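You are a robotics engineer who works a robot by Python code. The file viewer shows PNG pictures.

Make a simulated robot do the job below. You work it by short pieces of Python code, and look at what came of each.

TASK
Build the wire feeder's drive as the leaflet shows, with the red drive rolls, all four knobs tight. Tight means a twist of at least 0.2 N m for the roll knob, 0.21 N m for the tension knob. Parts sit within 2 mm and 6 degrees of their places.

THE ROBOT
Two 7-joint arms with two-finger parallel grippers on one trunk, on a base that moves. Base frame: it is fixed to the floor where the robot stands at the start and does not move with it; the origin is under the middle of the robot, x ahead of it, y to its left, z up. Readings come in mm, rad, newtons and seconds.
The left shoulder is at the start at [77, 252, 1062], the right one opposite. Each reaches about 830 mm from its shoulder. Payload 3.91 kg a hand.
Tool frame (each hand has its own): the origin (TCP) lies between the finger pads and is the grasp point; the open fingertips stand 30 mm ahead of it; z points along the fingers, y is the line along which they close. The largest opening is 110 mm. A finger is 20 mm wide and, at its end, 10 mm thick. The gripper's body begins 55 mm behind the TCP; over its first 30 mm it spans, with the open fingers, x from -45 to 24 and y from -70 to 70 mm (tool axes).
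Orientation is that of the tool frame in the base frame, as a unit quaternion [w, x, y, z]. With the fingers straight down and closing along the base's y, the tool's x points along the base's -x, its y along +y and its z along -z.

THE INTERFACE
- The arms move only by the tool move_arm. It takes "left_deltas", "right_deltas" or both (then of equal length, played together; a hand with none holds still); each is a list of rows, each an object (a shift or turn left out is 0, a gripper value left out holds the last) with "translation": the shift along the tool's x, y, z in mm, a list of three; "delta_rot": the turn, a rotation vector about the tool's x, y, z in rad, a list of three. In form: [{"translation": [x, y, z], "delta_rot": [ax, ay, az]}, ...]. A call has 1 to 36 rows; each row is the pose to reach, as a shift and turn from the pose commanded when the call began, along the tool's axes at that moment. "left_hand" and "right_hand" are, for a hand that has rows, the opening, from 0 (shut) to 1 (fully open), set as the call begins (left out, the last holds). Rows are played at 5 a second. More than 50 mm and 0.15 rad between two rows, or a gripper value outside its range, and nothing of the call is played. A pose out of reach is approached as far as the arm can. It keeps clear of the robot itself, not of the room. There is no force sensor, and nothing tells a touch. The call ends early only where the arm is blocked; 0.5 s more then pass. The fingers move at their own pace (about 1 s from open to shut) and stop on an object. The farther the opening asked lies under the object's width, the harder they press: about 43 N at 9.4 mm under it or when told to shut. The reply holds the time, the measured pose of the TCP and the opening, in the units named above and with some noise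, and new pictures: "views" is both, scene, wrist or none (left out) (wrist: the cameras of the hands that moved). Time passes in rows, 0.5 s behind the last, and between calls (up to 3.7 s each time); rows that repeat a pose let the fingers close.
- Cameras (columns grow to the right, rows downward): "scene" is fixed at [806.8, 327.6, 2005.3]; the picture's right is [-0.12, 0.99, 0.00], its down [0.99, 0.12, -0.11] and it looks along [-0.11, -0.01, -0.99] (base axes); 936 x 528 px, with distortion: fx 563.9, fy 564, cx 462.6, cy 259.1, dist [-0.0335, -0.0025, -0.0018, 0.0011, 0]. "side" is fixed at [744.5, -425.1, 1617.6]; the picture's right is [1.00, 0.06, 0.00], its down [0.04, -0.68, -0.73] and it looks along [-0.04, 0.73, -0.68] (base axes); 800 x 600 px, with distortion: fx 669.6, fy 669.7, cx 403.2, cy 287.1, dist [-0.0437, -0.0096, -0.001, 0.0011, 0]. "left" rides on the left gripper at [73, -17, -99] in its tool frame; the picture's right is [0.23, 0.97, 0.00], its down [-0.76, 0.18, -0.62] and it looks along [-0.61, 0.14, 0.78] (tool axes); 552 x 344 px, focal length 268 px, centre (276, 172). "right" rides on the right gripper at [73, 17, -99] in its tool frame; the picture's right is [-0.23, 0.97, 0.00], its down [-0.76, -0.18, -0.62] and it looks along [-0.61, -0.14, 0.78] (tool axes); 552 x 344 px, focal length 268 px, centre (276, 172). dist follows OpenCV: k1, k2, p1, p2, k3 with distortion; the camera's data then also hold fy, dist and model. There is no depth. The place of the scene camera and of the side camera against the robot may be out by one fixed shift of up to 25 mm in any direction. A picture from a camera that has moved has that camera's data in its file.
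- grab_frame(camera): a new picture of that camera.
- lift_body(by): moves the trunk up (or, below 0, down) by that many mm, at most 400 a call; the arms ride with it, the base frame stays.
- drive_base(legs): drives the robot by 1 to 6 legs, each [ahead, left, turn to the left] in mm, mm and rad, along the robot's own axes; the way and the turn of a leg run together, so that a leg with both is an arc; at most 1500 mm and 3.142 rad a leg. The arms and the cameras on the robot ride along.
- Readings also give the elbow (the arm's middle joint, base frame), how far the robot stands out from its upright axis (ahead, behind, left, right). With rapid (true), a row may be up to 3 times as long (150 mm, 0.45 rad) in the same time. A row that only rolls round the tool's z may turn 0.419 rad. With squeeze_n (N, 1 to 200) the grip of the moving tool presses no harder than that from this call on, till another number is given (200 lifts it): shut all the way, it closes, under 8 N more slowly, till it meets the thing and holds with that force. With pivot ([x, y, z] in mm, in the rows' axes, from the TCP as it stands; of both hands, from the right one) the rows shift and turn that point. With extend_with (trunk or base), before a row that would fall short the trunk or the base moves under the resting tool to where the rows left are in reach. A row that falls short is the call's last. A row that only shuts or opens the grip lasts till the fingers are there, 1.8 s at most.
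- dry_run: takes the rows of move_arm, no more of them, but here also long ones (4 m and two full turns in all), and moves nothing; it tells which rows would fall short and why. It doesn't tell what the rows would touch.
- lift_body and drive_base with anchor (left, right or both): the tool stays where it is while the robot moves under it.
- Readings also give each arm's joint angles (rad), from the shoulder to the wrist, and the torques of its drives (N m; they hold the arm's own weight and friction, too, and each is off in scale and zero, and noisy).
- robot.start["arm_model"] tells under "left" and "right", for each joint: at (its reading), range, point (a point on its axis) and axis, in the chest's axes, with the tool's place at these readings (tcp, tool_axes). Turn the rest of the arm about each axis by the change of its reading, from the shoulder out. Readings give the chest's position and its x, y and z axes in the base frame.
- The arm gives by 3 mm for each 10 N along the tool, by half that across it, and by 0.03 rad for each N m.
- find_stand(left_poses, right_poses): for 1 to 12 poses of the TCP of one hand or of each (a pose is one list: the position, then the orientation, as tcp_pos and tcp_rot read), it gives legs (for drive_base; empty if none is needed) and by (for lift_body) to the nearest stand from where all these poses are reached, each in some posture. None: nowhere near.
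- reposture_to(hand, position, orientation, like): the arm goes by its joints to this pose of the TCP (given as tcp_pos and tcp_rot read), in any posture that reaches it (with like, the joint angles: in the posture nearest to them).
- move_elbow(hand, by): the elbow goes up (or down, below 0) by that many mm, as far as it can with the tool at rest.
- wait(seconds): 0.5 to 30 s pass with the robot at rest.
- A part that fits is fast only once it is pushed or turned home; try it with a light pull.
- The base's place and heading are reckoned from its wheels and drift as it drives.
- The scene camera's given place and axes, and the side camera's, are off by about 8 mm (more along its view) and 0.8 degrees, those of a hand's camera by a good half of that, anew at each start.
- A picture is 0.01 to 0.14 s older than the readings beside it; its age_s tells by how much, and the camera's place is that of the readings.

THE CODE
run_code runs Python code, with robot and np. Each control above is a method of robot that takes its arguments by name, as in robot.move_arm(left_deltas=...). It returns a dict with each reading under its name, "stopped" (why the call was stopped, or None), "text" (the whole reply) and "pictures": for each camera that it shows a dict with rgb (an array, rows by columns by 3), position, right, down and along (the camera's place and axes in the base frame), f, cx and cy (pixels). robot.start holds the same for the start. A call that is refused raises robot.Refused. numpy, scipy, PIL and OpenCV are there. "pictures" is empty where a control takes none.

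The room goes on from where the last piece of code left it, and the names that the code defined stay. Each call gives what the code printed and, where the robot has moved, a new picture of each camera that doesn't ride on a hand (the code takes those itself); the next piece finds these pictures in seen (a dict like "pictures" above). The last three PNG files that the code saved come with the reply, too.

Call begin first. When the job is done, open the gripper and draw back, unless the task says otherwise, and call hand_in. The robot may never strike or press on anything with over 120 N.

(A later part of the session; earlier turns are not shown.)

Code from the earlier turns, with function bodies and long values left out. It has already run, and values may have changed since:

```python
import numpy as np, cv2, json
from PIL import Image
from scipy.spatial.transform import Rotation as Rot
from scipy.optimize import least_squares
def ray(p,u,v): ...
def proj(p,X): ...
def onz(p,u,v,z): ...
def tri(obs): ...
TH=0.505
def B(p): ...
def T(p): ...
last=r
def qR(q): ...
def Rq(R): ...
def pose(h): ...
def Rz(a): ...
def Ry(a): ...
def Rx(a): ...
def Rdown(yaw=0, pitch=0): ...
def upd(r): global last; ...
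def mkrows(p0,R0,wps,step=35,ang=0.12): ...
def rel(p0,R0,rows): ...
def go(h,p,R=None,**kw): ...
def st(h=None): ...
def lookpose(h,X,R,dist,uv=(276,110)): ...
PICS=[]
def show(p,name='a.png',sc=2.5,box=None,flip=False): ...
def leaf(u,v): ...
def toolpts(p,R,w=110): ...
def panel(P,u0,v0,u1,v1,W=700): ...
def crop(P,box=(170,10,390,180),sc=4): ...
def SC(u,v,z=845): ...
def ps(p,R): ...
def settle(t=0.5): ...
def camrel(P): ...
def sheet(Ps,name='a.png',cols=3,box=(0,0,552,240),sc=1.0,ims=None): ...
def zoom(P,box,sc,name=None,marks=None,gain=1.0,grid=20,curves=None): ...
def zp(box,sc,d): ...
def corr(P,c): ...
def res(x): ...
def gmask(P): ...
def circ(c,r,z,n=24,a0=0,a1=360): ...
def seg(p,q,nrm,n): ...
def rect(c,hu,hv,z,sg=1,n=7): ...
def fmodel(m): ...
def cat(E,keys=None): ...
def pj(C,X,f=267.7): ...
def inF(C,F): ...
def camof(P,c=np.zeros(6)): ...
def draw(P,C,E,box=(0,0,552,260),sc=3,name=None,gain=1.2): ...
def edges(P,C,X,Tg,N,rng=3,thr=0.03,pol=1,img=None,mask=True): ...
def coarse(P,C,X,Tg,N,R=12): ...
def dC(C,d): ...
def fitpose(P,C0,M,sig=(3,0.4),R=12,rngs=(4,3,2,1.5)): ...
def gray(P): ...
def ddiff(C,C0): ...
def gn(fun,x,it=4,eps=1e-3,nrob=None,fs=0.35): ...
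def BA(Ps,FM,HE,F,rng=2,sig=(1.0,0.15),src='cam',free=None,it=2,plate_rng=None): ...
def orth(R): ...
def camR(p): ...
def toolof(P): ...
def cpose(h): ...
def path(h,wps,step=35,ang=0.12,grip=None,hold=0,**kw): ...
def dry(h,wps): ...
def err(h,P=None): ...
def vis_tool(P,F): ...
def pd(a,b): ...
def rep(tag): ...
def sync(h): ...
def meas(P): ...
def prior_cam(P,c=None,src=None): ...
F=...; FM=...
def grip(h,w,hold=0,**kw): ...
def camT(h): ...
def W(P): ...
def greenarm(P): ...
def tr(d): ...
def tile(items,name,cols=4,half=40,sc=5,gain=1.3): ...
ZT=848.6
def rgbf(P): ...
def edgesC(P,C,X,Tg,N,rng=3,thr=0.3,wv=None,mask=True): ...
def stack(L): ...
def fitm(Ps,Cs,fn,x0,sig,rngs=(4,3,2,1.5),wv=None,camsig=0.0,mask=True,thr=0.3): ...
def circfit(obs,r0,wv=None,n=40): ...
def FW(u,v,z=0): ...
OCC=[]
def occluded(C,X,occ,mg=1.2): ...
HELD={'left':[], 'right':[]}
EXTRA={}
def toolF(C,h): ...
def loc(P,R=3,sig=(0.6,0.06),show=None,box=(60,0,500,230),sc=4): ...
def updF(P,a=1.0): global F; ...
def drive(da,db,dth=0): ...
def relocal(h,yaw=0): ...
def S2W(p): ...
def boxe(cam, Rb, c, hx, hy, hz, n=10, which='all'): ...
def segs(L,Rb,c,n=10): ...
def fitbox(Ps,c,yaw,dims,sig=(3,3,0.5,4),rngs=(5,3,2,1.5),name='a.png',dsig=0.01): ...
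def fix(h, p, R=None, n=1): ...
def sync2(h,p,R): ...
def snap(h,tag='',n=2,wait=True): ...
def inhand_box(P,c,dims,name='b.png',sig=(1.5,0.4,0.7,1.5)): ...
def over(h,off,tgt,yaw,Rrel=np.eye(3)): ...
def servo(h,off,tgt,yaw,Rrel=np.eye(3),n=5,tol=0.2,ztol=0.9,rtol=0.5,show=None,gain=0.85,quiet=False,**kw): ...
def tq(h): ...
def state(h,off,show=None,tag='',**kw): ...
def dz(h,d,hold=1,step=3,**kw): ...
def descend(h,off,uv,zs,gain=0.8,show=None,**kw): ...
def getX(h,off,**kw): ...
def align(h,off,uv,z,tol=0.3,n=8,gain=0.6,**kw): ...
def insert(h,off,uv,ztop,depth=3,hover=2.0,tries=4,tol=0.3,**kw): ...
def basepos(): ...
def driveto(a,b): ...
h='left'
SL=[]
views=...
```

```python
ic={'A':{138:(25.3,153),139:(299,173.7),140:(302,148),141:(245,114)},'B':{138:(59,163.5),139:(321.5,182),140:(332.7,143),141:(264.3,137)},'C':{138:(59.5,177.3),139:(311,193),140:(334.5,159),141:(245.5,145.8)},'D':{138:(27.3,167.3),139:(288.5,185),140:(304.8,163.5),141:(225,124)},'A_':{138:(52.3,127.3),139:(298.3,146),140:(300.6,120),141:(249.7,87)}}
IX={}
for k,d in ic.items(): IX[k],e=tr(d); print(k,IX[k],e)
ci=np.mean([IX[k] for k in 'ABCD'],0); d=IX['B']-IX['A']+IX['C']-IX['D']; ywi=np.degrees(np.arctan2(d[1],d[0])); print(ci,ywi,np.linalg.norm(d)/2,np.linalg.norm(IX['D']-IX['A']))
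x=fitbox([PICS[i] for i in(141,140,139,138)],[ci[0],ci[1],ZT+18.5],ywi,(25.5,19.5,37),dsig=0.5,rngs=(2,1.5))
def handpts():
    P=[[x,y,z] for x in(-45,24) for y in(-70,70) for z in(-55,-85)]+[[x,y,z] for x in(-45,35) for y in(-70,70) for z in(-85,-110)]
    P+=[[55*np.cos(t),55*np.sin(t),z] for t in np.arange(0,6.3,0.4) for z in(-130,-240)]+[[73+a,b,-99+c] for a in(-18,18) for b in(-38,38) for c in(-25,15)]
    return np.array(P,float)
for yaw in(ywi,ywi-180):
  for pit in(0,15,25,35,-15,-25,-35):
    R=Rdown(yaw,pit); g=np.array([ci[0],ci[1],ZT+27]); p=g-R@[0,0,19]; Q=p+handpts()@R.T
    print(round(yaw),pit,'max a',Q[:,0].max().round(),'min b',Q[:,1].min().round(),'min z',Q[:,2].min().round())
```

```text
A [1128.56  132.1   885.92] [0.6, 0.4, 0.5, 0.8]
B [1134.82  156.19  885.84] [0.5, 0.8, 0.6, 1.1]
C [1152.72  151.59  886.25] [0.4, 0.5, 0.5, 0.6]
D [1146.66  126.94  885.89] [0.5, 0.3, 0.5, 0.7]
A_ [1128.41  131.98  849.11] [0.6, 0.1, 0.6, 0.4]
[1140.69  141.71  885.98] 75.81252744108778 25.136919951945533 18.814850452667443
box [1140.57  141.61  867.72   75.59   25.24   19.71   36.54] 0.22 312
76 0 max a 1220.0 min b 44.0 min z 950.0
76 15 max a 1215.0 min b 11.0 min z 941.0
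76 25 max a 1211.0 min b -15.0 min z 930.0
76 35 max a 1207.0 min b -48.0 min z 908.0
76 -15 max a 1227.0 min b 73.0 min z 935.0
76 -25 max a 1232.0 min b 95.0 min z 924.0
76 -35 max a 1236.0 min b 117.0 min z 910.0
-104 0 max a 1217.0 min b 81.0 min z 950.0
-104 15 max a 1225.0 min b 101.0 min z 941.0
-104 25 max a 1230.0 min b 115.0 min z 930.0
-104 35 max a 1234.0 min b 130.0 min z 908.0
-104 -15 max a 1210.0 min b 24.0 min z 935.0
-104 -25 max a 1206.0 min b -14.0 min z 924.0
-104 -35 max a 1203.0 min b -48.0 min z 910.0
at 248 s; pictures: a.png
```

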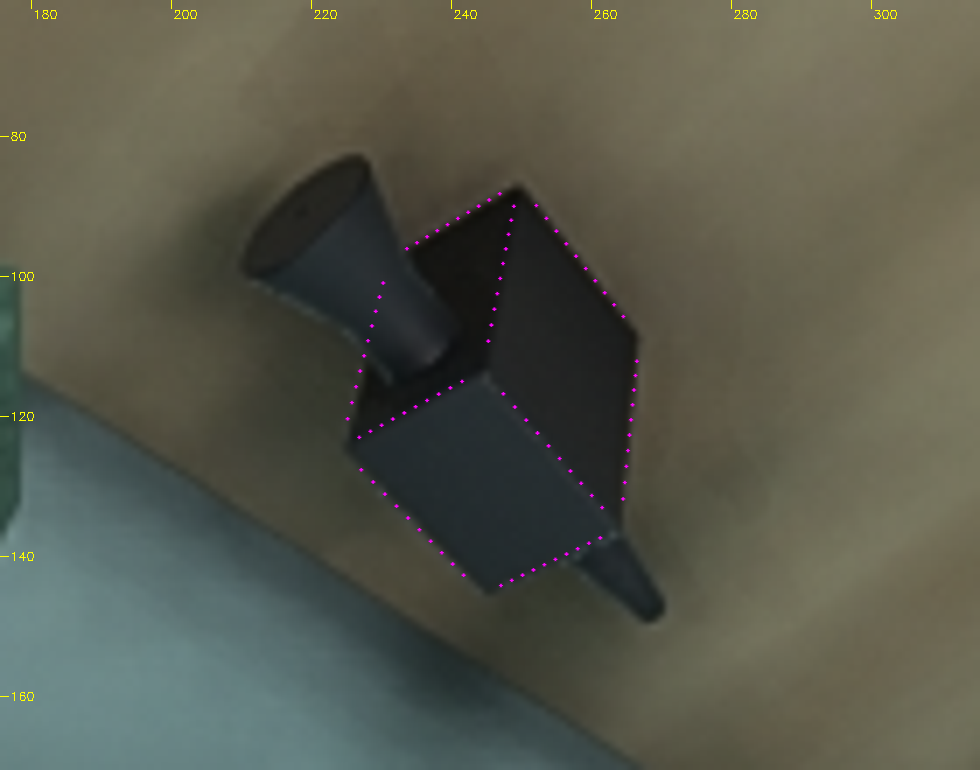

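```python
h='left'; ci=x[:3].copy(); ywi=x[3]; dims=(25.3,19.6,36.7)
ax=np.array([np.cos(np.radians(ywi)),np.sin(np.radians(ywi)),0])
for sg in(1,-1):
    R=Rot.from_rotvec(ax*np.radians(21)*sg).as_matrix()@Rdown(ywi)
    if R[0,2]>0: break
tip=np.array([ci[0],ci[1],ZT+18]); pg=tip-R@[0,0,30]; Q=pg+handpts()@R.T; print(R[:,2],pg,'max a',Q[:,0].max(),'min b',Q[:,1].min(),'min z',Q[:,2].min())
wp=[([1050,150,990],Rdown(30,10)),(pg-R@[0,0,90]-[20,0,0],R),(pg-R@[0,0,42],R)]
print(dry(h,wp+[(pg,R)]))
path(h,wp,grip=42/110); fix(h,pg-R@[0,0,42],R); Rg=R
P=snap(h); x=fitbox([P],ci,ywi,dims); st(h)
```

```text
[ 0.35 -0.09 -0.93] [1130.16  144.29  894.61] max a 1185.5595025016382 min b 54.81268616171364 min z 920.8685797840911
every row is in reach
box [1140.59  141.77  867.82   75.37   25.3    19.6    36.7 ] 0.21 84
left [1114.28  147.97  935.2 ] ypr [ 75.75   0.06 -20.85] w 42.3 q [ 2.37  0.67 -1.79  1.49  1.56 -1.21  2.16] elb [ 811.89  363.47 1122.5 ]
base [463.08 -71.57] 0.502 chest [ 522.29  -71.74 1073.3 ]
at 253 s; pictures: scene, side, a.png
```

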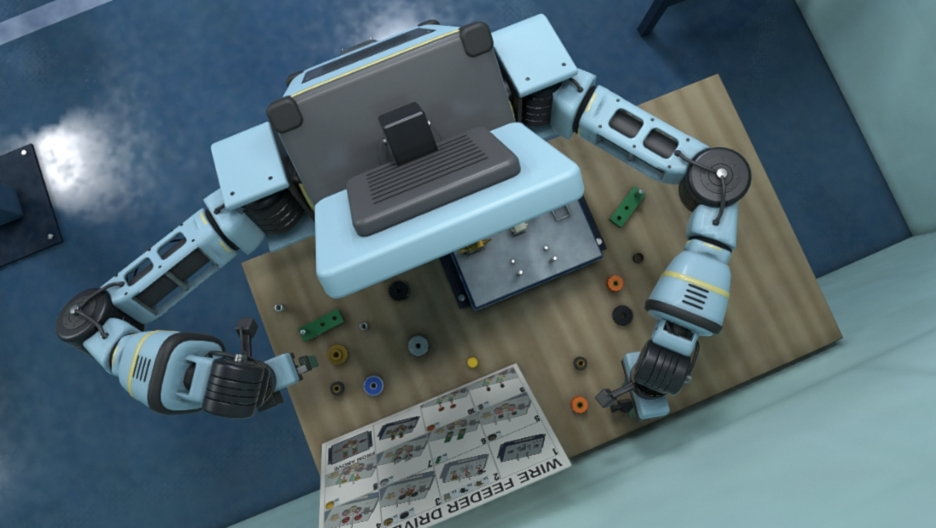

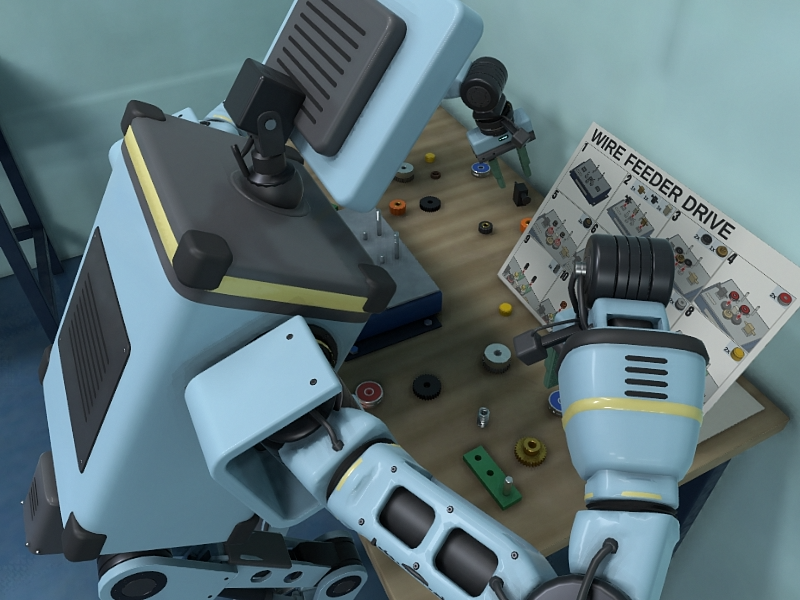

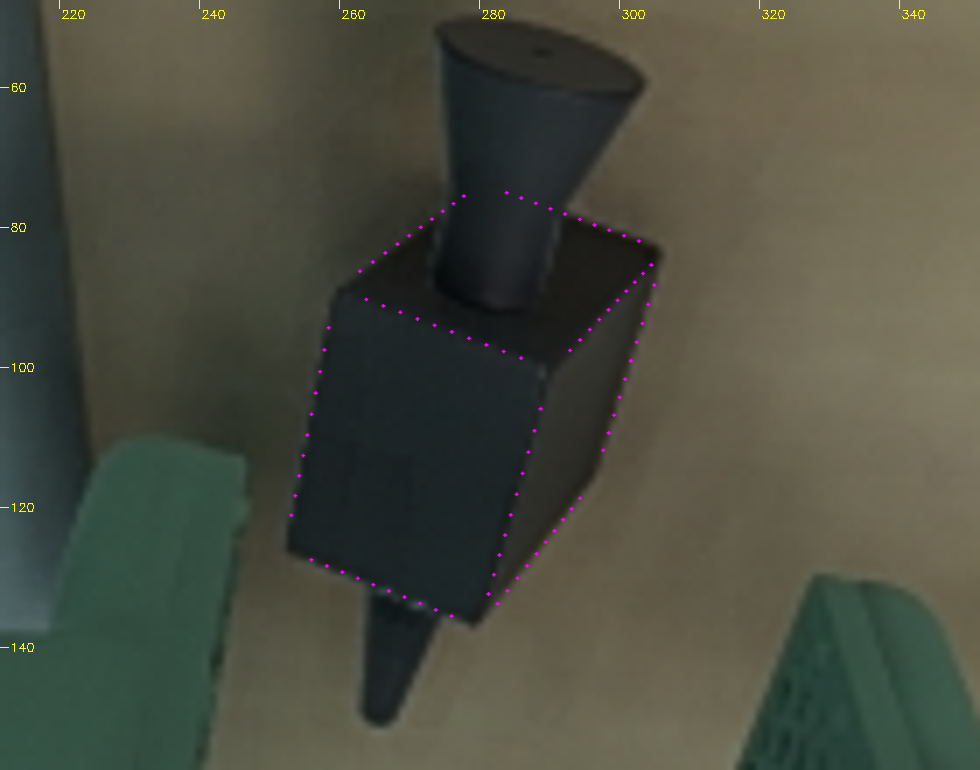

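```python
grip(h,46); go(h,pg,Rg,step=10); P0=snap(h); print(P0['ms'][0]-pg)
for w in(34,28,24): grip(h,w,squeeze_n=12)
Pa=snap(h)
grip(h,0,hold=2,squeeze_n=12); P1=snap(h); print(P1['w'],P1['ms'][0]-pg)
go(h,pg-Rg@[0,0,15],step=5); grip(h,0,hold=2,squeeze_n=200)
go(h,pg+[-50,10,70],step=20); P2=snap(h); print(P2['w'])
Image.fromarray(np.hstack([zoom(P,(215,50,345,200),3,gain=1.8) for P in(P0,Pa,P1,P2)])).save('a.png')
xh=inhand_box(P2,[0,0,26],dims,sig=(1.5,0.4,2,2))
```

```text
[-1.62  2.32  0.22]
19.5 [-1.05  2.59 -0.34]
18.5
inhand [ 1.49  0.35 23.24 -0.03] 0.18 30
at 263 s; pictures: scene, side, a.png, b.png
```

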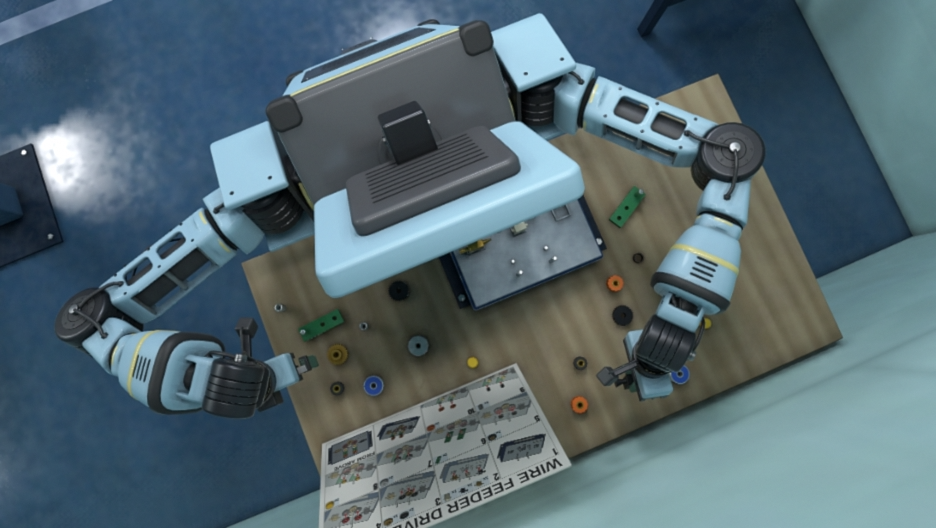

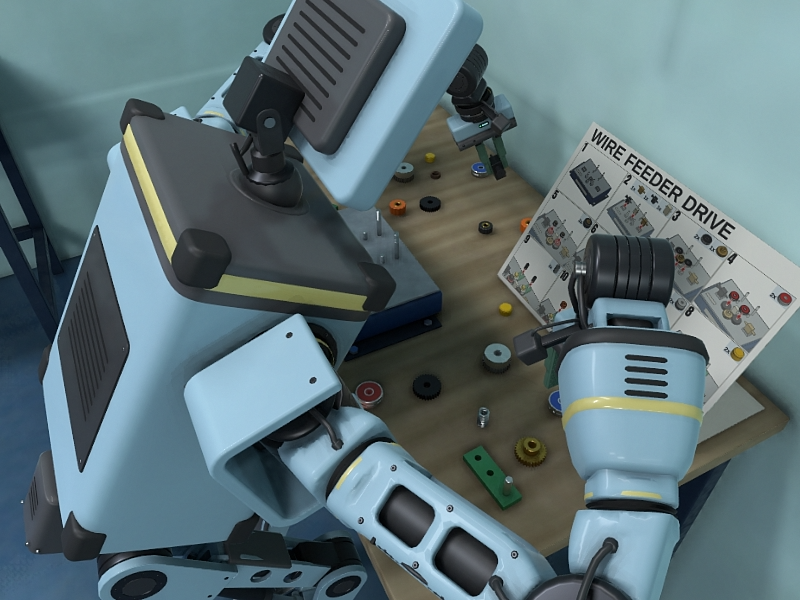

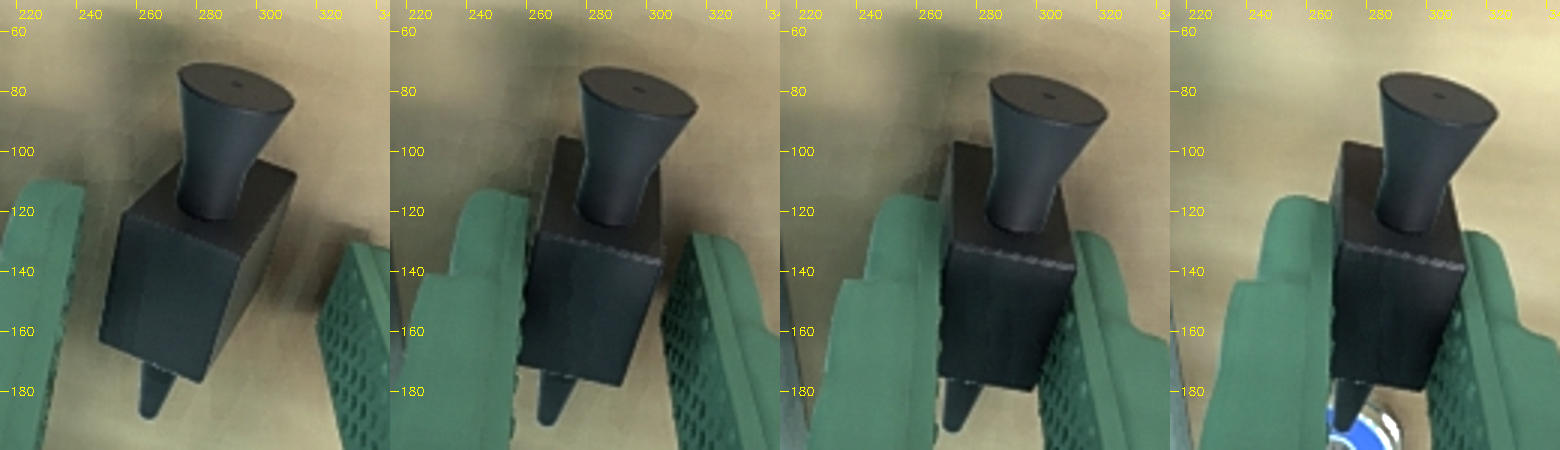

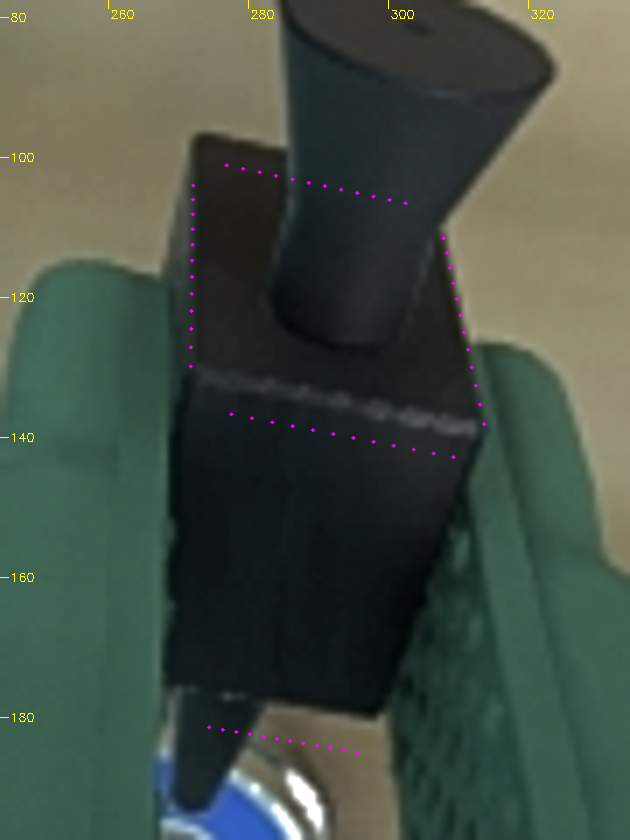

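```python
hx,hy,hz=np.array(dims)/2
cor=np.array([[hx,-hy,hz],[hx,-hy,-hz],[hx,hy,-hz],[-hx,-hy,-hz],[-hx,hy,-hz]]); uv=np.array([(272.2,96.3),(271.5,130),(313.5,138.3),(268,175.3),(298.5,180)])
o=least_squares(lambda x:(pj(camT(h),x[:3]+cor@Ry(x[3]).T)-uv).ravel(),[2,0,26,0]); print(o.x,o.fun)
xh=inhand_box(P2,o.x[:3],dims,sig=(1.5,0.4,1,1.5))
go(h,[1000,230,1030],Rdown(40))
driveto(320,-20)
go(h,[800,300,1030],Rdown(-90)); st()
```

```text
[ 0.62  1.21 29.04 -0.25] [ 1.18  1.31  1.75  0.65  1.18  0.47 -5.45 -2.06  1.12 -0.39]
inhand [ 0.84  0.63 27.93 -1.92] 0.21 47
base [315.22 -22.17] 0.505
left [ 799.    300.67 1029.5 ] ypr [-90.12  -0.31  -0.08] w 18.5 q [ 2.5   1.02 -1.56  1.81  1.84 -1.83 -0.74] elb [ 578.88  500.86 1134.4 ]
right [ 675.48 -371.93 1040.2 ] ypr [-0.44 -0.25 -0.42] w 110.1 q [ 2.45  1.32 -1.32  2.2  -1.17  1.96 -2.16] elb [ 496.42 -585.45 1102.1 ]
base [315.22 -22.17] 0.505 chest [ 375.48  -20.64 1072.1 ]
at 272 s; pictures: scene, side, b.png
```

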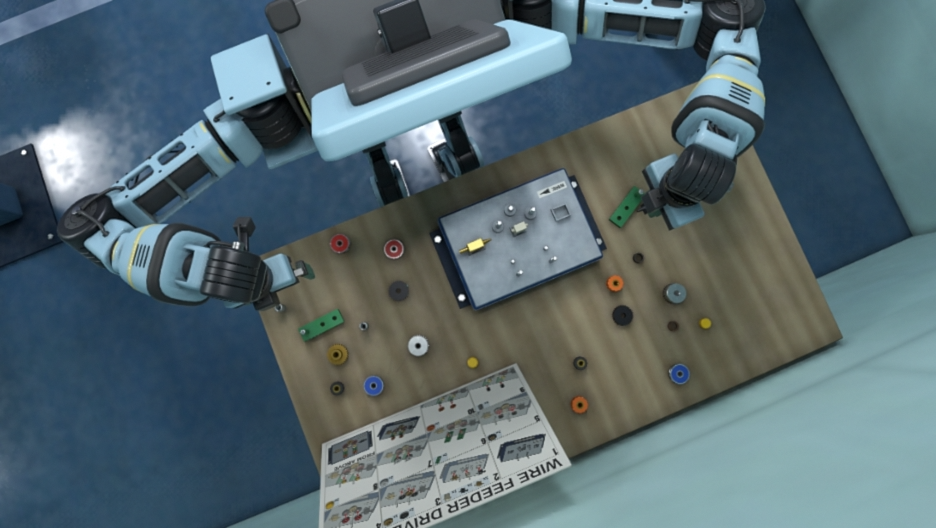

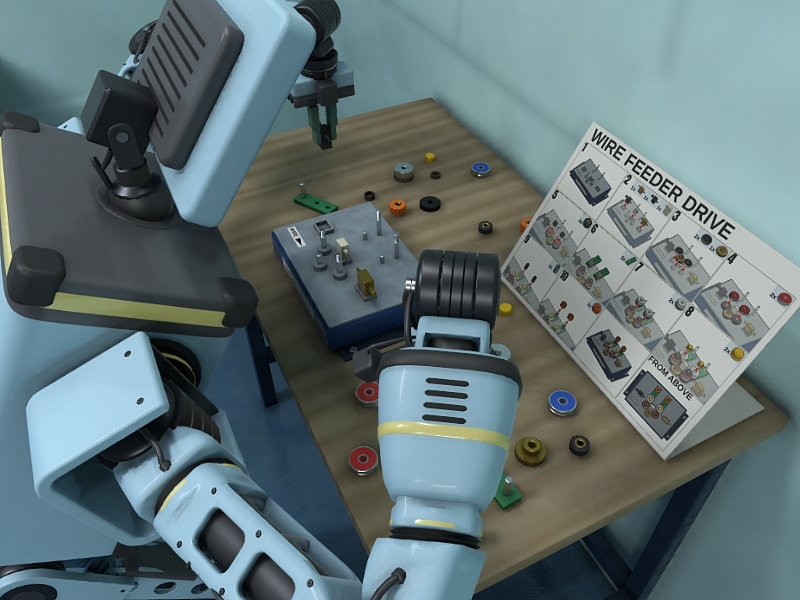

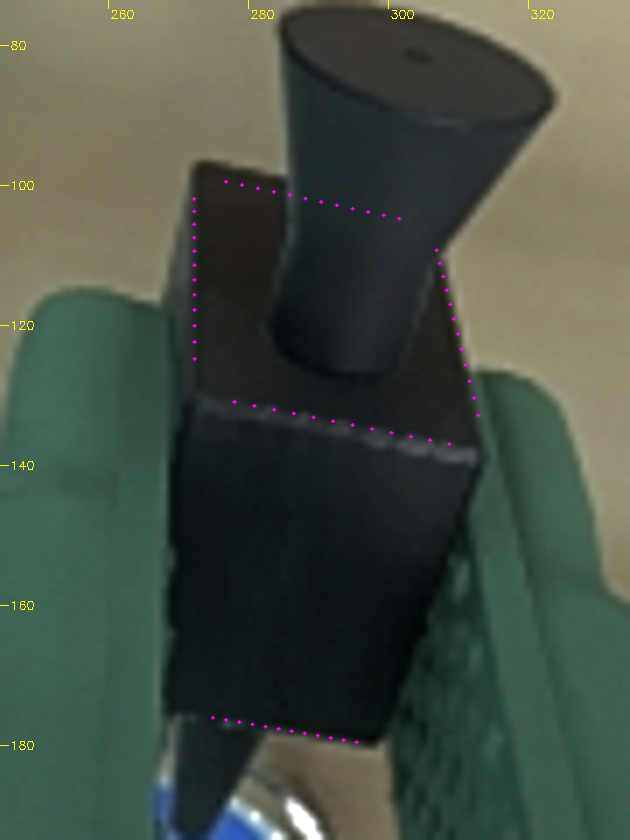

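```python
k=[0,1,2,4]
o=least_squares(lambda x:np.r_[(pj(camT(h),x[:3]+cor[k]@Ry(x[3]).T)-uv[k]).ravel(),x[1]*1.5,x[3]*0.5],[2,0,26,0]); print(o.x,o.fun)
P2=snap(h,n=4)
xh=inhand_box(P2,o.x[:3],dims,sig=(1.0,0.4,1,1.0))
off=xh[:3]+Ry(xh[3])@[0,0,hz]; print(off)
HELD[h]=[('tool',(xh[0]-hx,-hy,xh[2]-hz),(xh[0]+hx,hy,xh[2]+hz)),('tool',(-36,-4.5,14),(22,4.5,23)),('tool',(22,-8.5,10),(38,8.5,27))]
tg=(0,FM['ic'])
p,R=over(h,off,(*tg,85),-90); fix(h,p,R)
P=snap(h); loc(P,R=10,sig=(4,0.3),show='a.png'); print(P['fit']); print(F); updF(P); print(F)
```

```text
[ 1.95  0.1  27.07 -0.02] [-0.25  0.01 -0.1   0.05  0.23  0.05 -0.02 -0.14  0.16 -0.01]
inhand [ 2.14  0.01 26.57 -0.1 ] 0.17 50
[ 2.11  0.01 44.92]
(array([ 0.47, -1.31, -0.71,  0.08,  0.03, -0.04]), np.float64(0.48), 186)
[736.07  77.62 902.34  -0.45]
[735.82  75.93 902.71  -0.5 ]
at 275 s; pictures: scene, side, b.png, a.png
```

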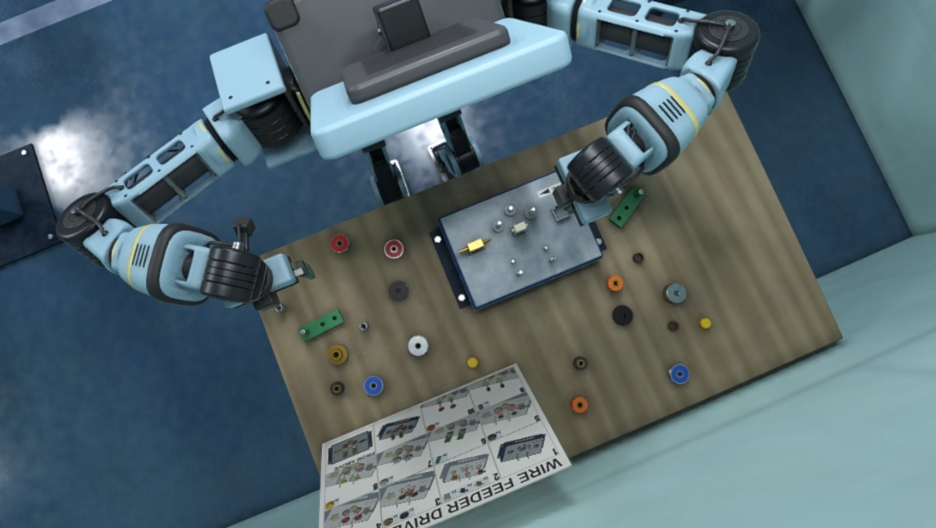

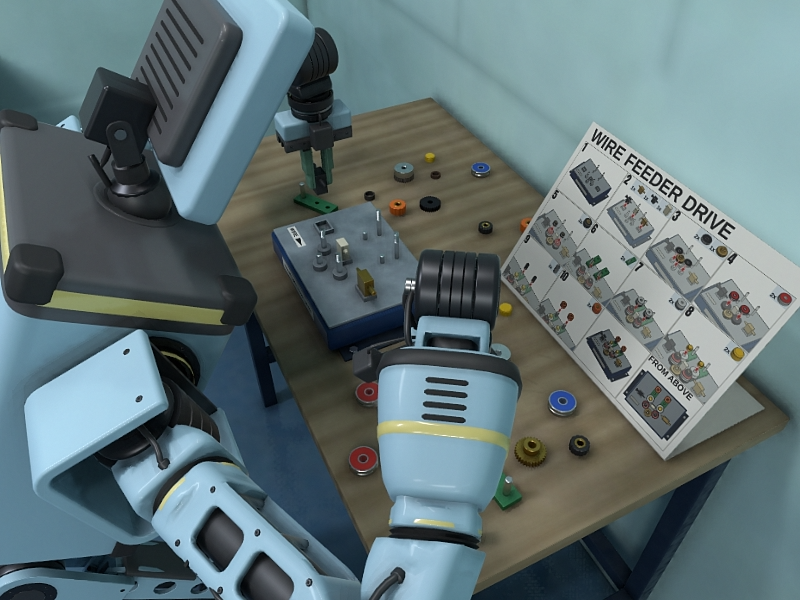

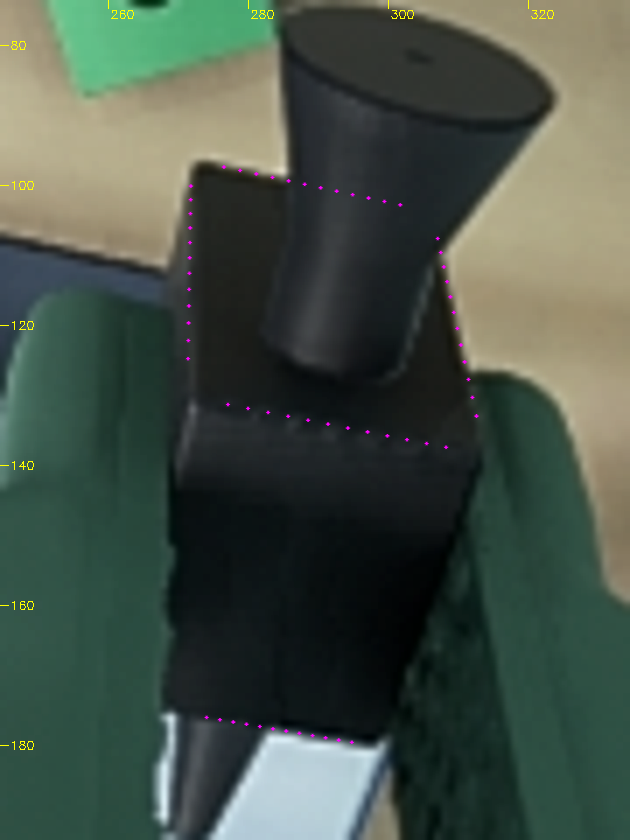

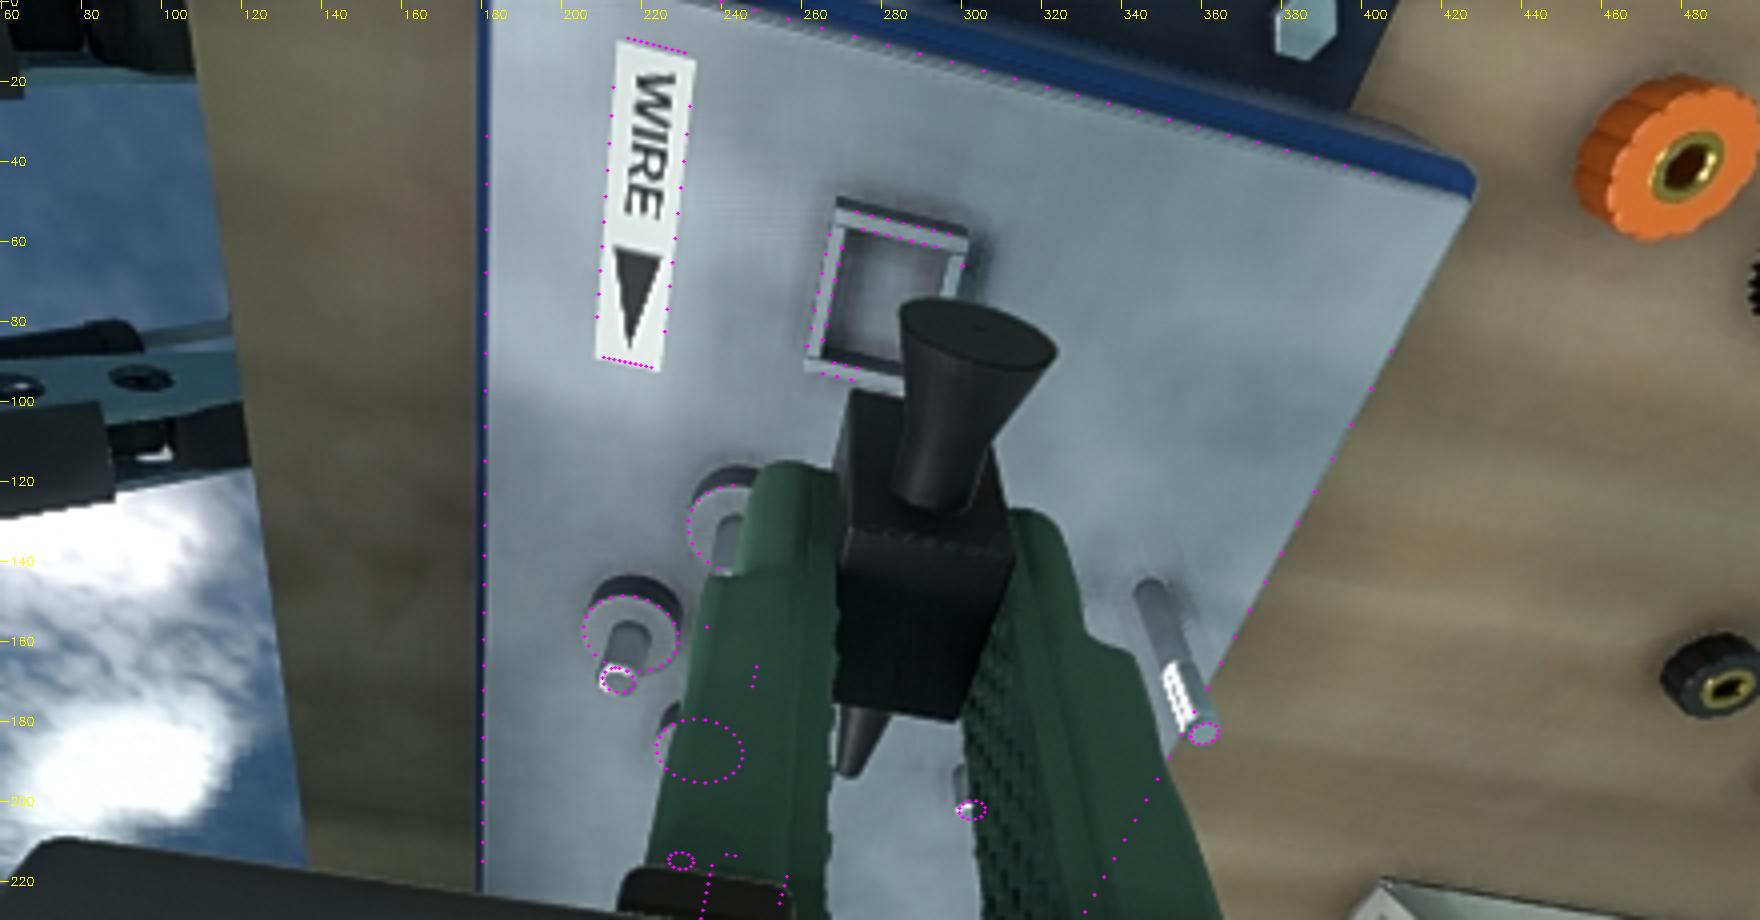

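```python
def loc(P,R=3,sig=(0.6,0.06),show=None,box=(60,0,500,230),sc=4):
    h=P['hand']; C0=inF(prior_cam(P),F); E=fmodel(FM); E.update(EXTRA); M=cat(E); p,Rt=toolF(C0,h); w=P['w']
    occ=OCC+[(o[0],p,Rt)+tuple(o[1:]) for o in HELD[h]]+[('tool',p,Rt,(-10,w/2,-60),(10,w/2+12,30)),('tool',p,Rt,(-10,-w/2-12,-60),(10,-w/2,30))]
    vis=~occluded(C0,M[0],occ)
    vis&=~((M[3]=='plate')&(((C0[0]-M[0])*M[2]).sum(1)>0))
    uv=pj(C0,M[0]); vis&=(uv[:,0]>-10)&(uv[:,0]<562)&(uv[:,1]>-10)&(uv[:,1]<280)
    M=[m[vis] for m in M]
    C,d,e,n=fitpose(P,C0,M,sig=sig,R=R,rngs=(2.5,1.8,1.5)); P['C']=C; P['fit']=(d,float(round(e,2)),int(n))
    if show:
        uv=pj(C,M[0]); uv=uv[gmask(P)[np.clip(uv[:,1].astype(int),0,343),np.clip(uv[:,0].astype(int),0,551)]]; zoom(P,box,sc,show,marks=uv)
    return toolF(C,h)
def occluded(C,X,occ,mg=1.2):
    out=np.zeros(len(X),bool)
    if not occ: return out
    d=C[0]-X; d/=np.linalg.norm(d,axis=1)[:,None]; t=np.r_[np.arange(0.5,80,1.0),np.arange(80,260,2.0)]; S=X[:,None,:]+t[None,:,None]*d[:,None,:]
    for o in occ:
        if o[0]=='cyl': _,u,v,r,z0,z1=o; out|=(((S[...,0]-u)**2+(S[...,1]-v)**2<(r+mg)**2)&(S[...,2]>z0-0.5)&(S[...,2]<z1+mg)).any(1)
        elif o[0]=='box': _,u0,u1,v0,v1,z0,z1=o; out|=((S[...,0]>u0-mg)&(S[...,0]<u1+mg)&(S[...,1]>v0-mg)&(S[...,1]<v1+mg)&(S[...,2]>z0-0.5)&(S[...,2]<z1+mg)).any(1)
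        elif o[0]=='tool':
            _,p,R,lo,hi=o; Q=(S-p)@R; out|=((Q>np.array(lo)-mg)&(Q<np.array(hi)+mg)).all(2).any(1)
        elif o[0]=='tcyl':
            _,p,R,x,y,r,z0,z1=o; Q=(S-p)@R; out|=(((Q[...,0]-x)**2+(Q[...,1]-y)**2<(r+mg)**2)&(Q[...,2]>z0-mg)&(Q[...,2]<z1+mg)).any(1)
    return out
loc(P,R=6,sig=(3,0.2)); print(P['fit']); updF(P); print(F)
P,X=servo(h,off,(*tg,85),-90,n=1,rtol=0.3)
dz(h,-65,step=20,hold=0)
ok,P,X=insert(h,off,tg,FM['zr']+0.5,depth=3.5,show='a.png'); print(ok)
```

```text
(array([ 0.57,  1.86, -0.28,  0.51, -0.08, -0.08]), 0.39, 164)
[735.31  76.27 902.    -0.51]
  servo 0 err [-0.52 -0.73  0.54] rot [-0.17 -0.03 -0.07] (0.43, 168)
  servo 1 err [-0.54 -0.74  0.51] rot [-0.19 -0.03 -0.07] (0.4, 166)
  aligned 8 [-0.73 91.98 11.73] err [ 0.73 -0.02  0.22] (0.26, 89)
  try 0 [-0.33 92.95  6.98] lag 0.53 tq [12.68 -1.46  7.2  -1.13 -0.04  0.04 -0.11]
True
at 282 s; pictures: scene, side, a.png
```

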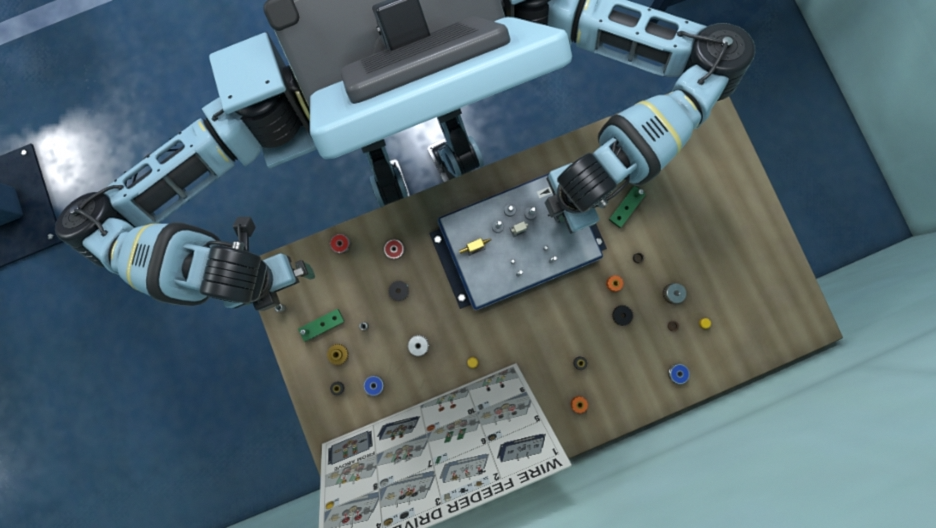

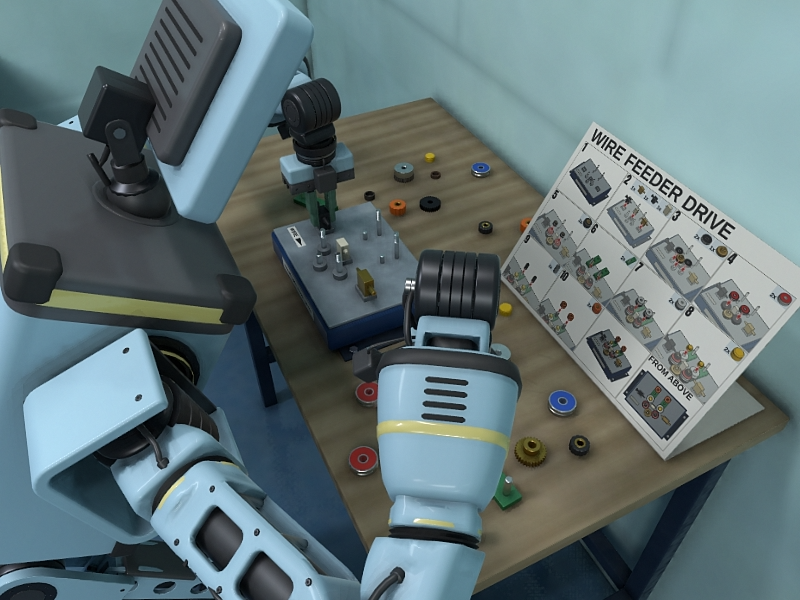

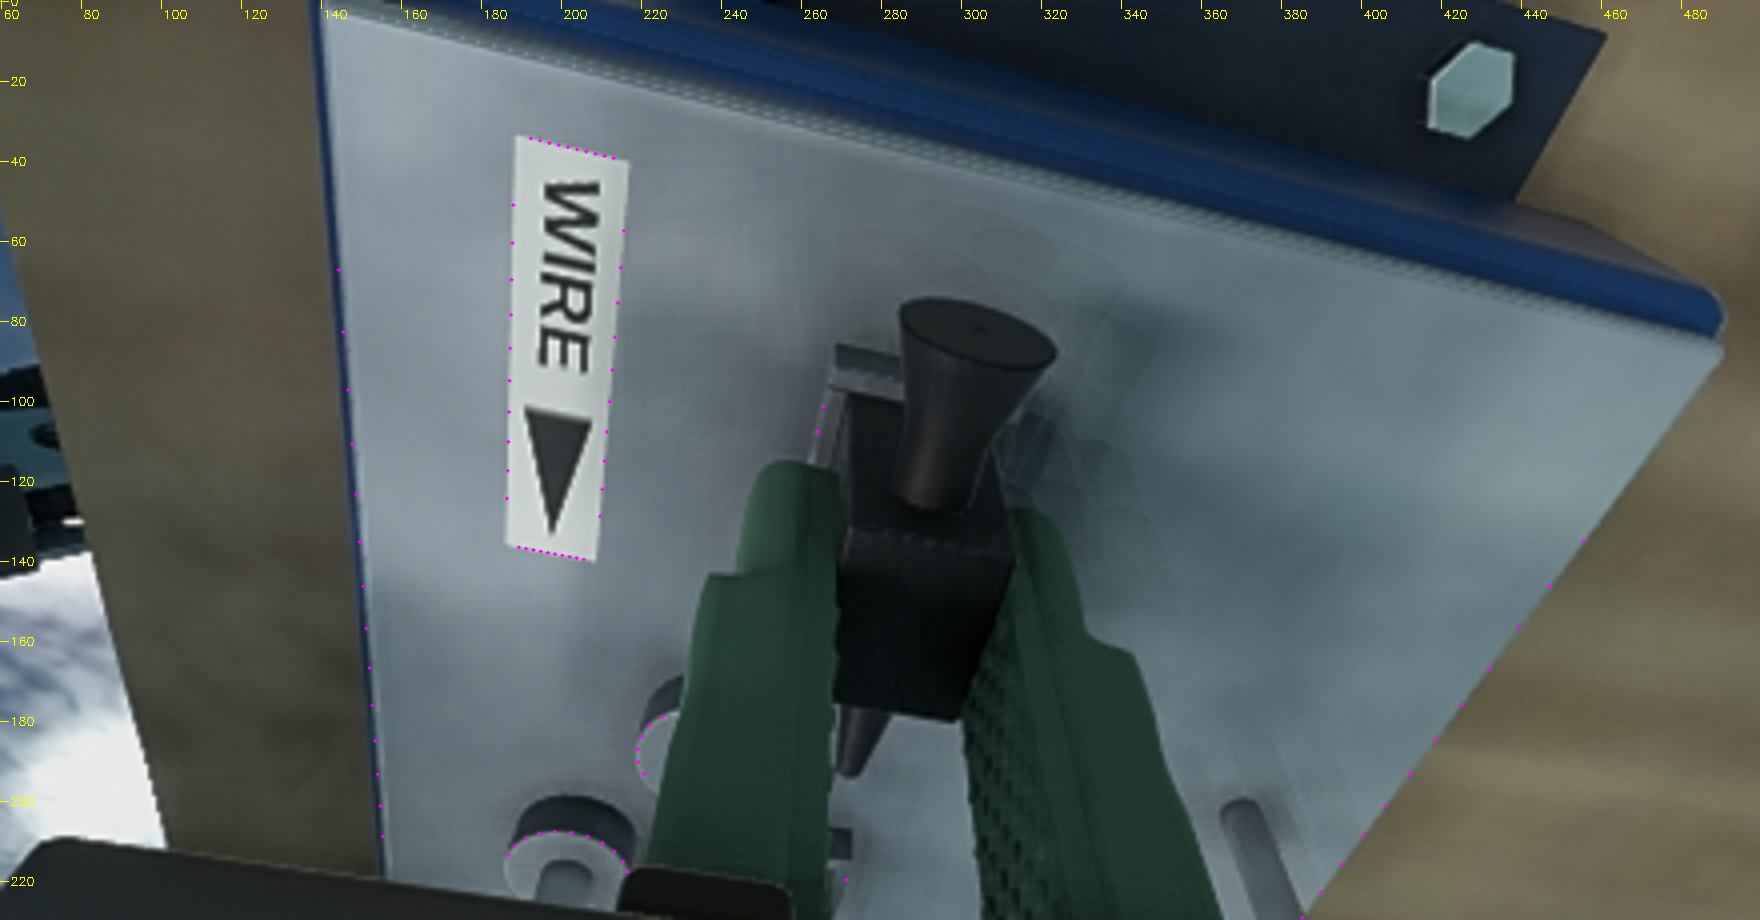

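```python
for d in(-6.5,-6,5): dz(h,d); P,X=state(h,off)
grip(h,32); HELD[h]=[]; OCC.append(('box',-9.8,9.8,79.3,104.7,0,37)); OCC.append(('box',-4.5,4.5,55,114,22,31)); OCC.append(('box',-8.5,8.5,114,128,18,35))
dz(h,45,step=15,hold=0); dz(h,40,step=30,hold=0); grip(h,110)
Pa=relocal('left')
R=Rdown(0,10); p=lookpose(h,FW(0,0,15),R,235,(276,90)); print(dry(h,[(p,R)]),toolpts(p,R)[:,2].min()); go(h,p,R); Pb=snap(h); loc(Pb)
def wire(C,c,dims,R=np.eye(3)):
    return [pj(C,np.array([c+R@a,c+R@b])) for a,b,n in boxe(C[0],R,np.array(c,float),*(np.array(dims)/2))]
G=[((0,0,18.3),(13.6,21.5,36.6)),((0,-91.9,18.3),(15.5,29.5,36.6)),((0,92,18.3),(19.6,25.3,36.6))]
zoom(Pb,(100,20,460,200),5,'a.png',curves=sum([wire(Pb['C'],np.array(c),d) for c,d in G],[]),gain=1.2)
for c,d in G:
    c=np.array(c); Ps=[Pa,Pb]; L=boxe(Pb['C'][0],np.eye(3),c,*(np.array(d)/2)); L=[l for l in L if l[0][2]>0 and l[1][2]>0]
    print(fitm(Ps,[P['C'] for P in Ps],lambda x:segs(L,Rz(x[3]),x[:3]),[*c,0],[2,2,2,3],rngs=(2,1.5)))
```

```text
at [-0.45 92.62  1.57] cmd [-2.04 93.02  1.72] ypr [-89.96   0.     0.04] w 18.5 tq [11.23 -1.5   5.8  -0.06  0.62 -0.02 -0.1 ] (0.24, 78)
 at [-0.47 92.53  1.32] cmd [-2.04 93.02 -4.28] ypr [-89.96  -0.13   0.41] w 18.5 tq [ 6.76 -2.15  2.3   1.59  0.84 -0.13 -0.05] (0.27, 76)
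 at [-0.49 92.57  1.47] cmd [-2.04 93.02  0.72] ypr [-89.94  -0.1    0.31] w 18.5 tq [11.41 -2.85  6.13  1.39  1.29 -0.1   0.  ] (0.26, 77)
fit (array([-0.15, -0.36,  2.08,  0.02,  0.15, -0.02]), 0.28, 264)
F [734.6   75.76 903.9   -0.6 ] change [-0.72 -0.5   1.89 -0.09] (array([-0.01,  0.02, -0.04,  0.01,  0.05,  0.05]), 0.28, 263)
every row is in reach 1003.4714084628494
(array([ 0.34,  0.3 , 19.86,  0.55]), 0.18, 78)
(array([  0.67, -92.46,  19.45,   0.57]), 0.18, 80)
(array([-0.44, 92.06, 19.49,  0.77]), 0.11, 66)
at 294 s; pictures: scene, side, a.png
```

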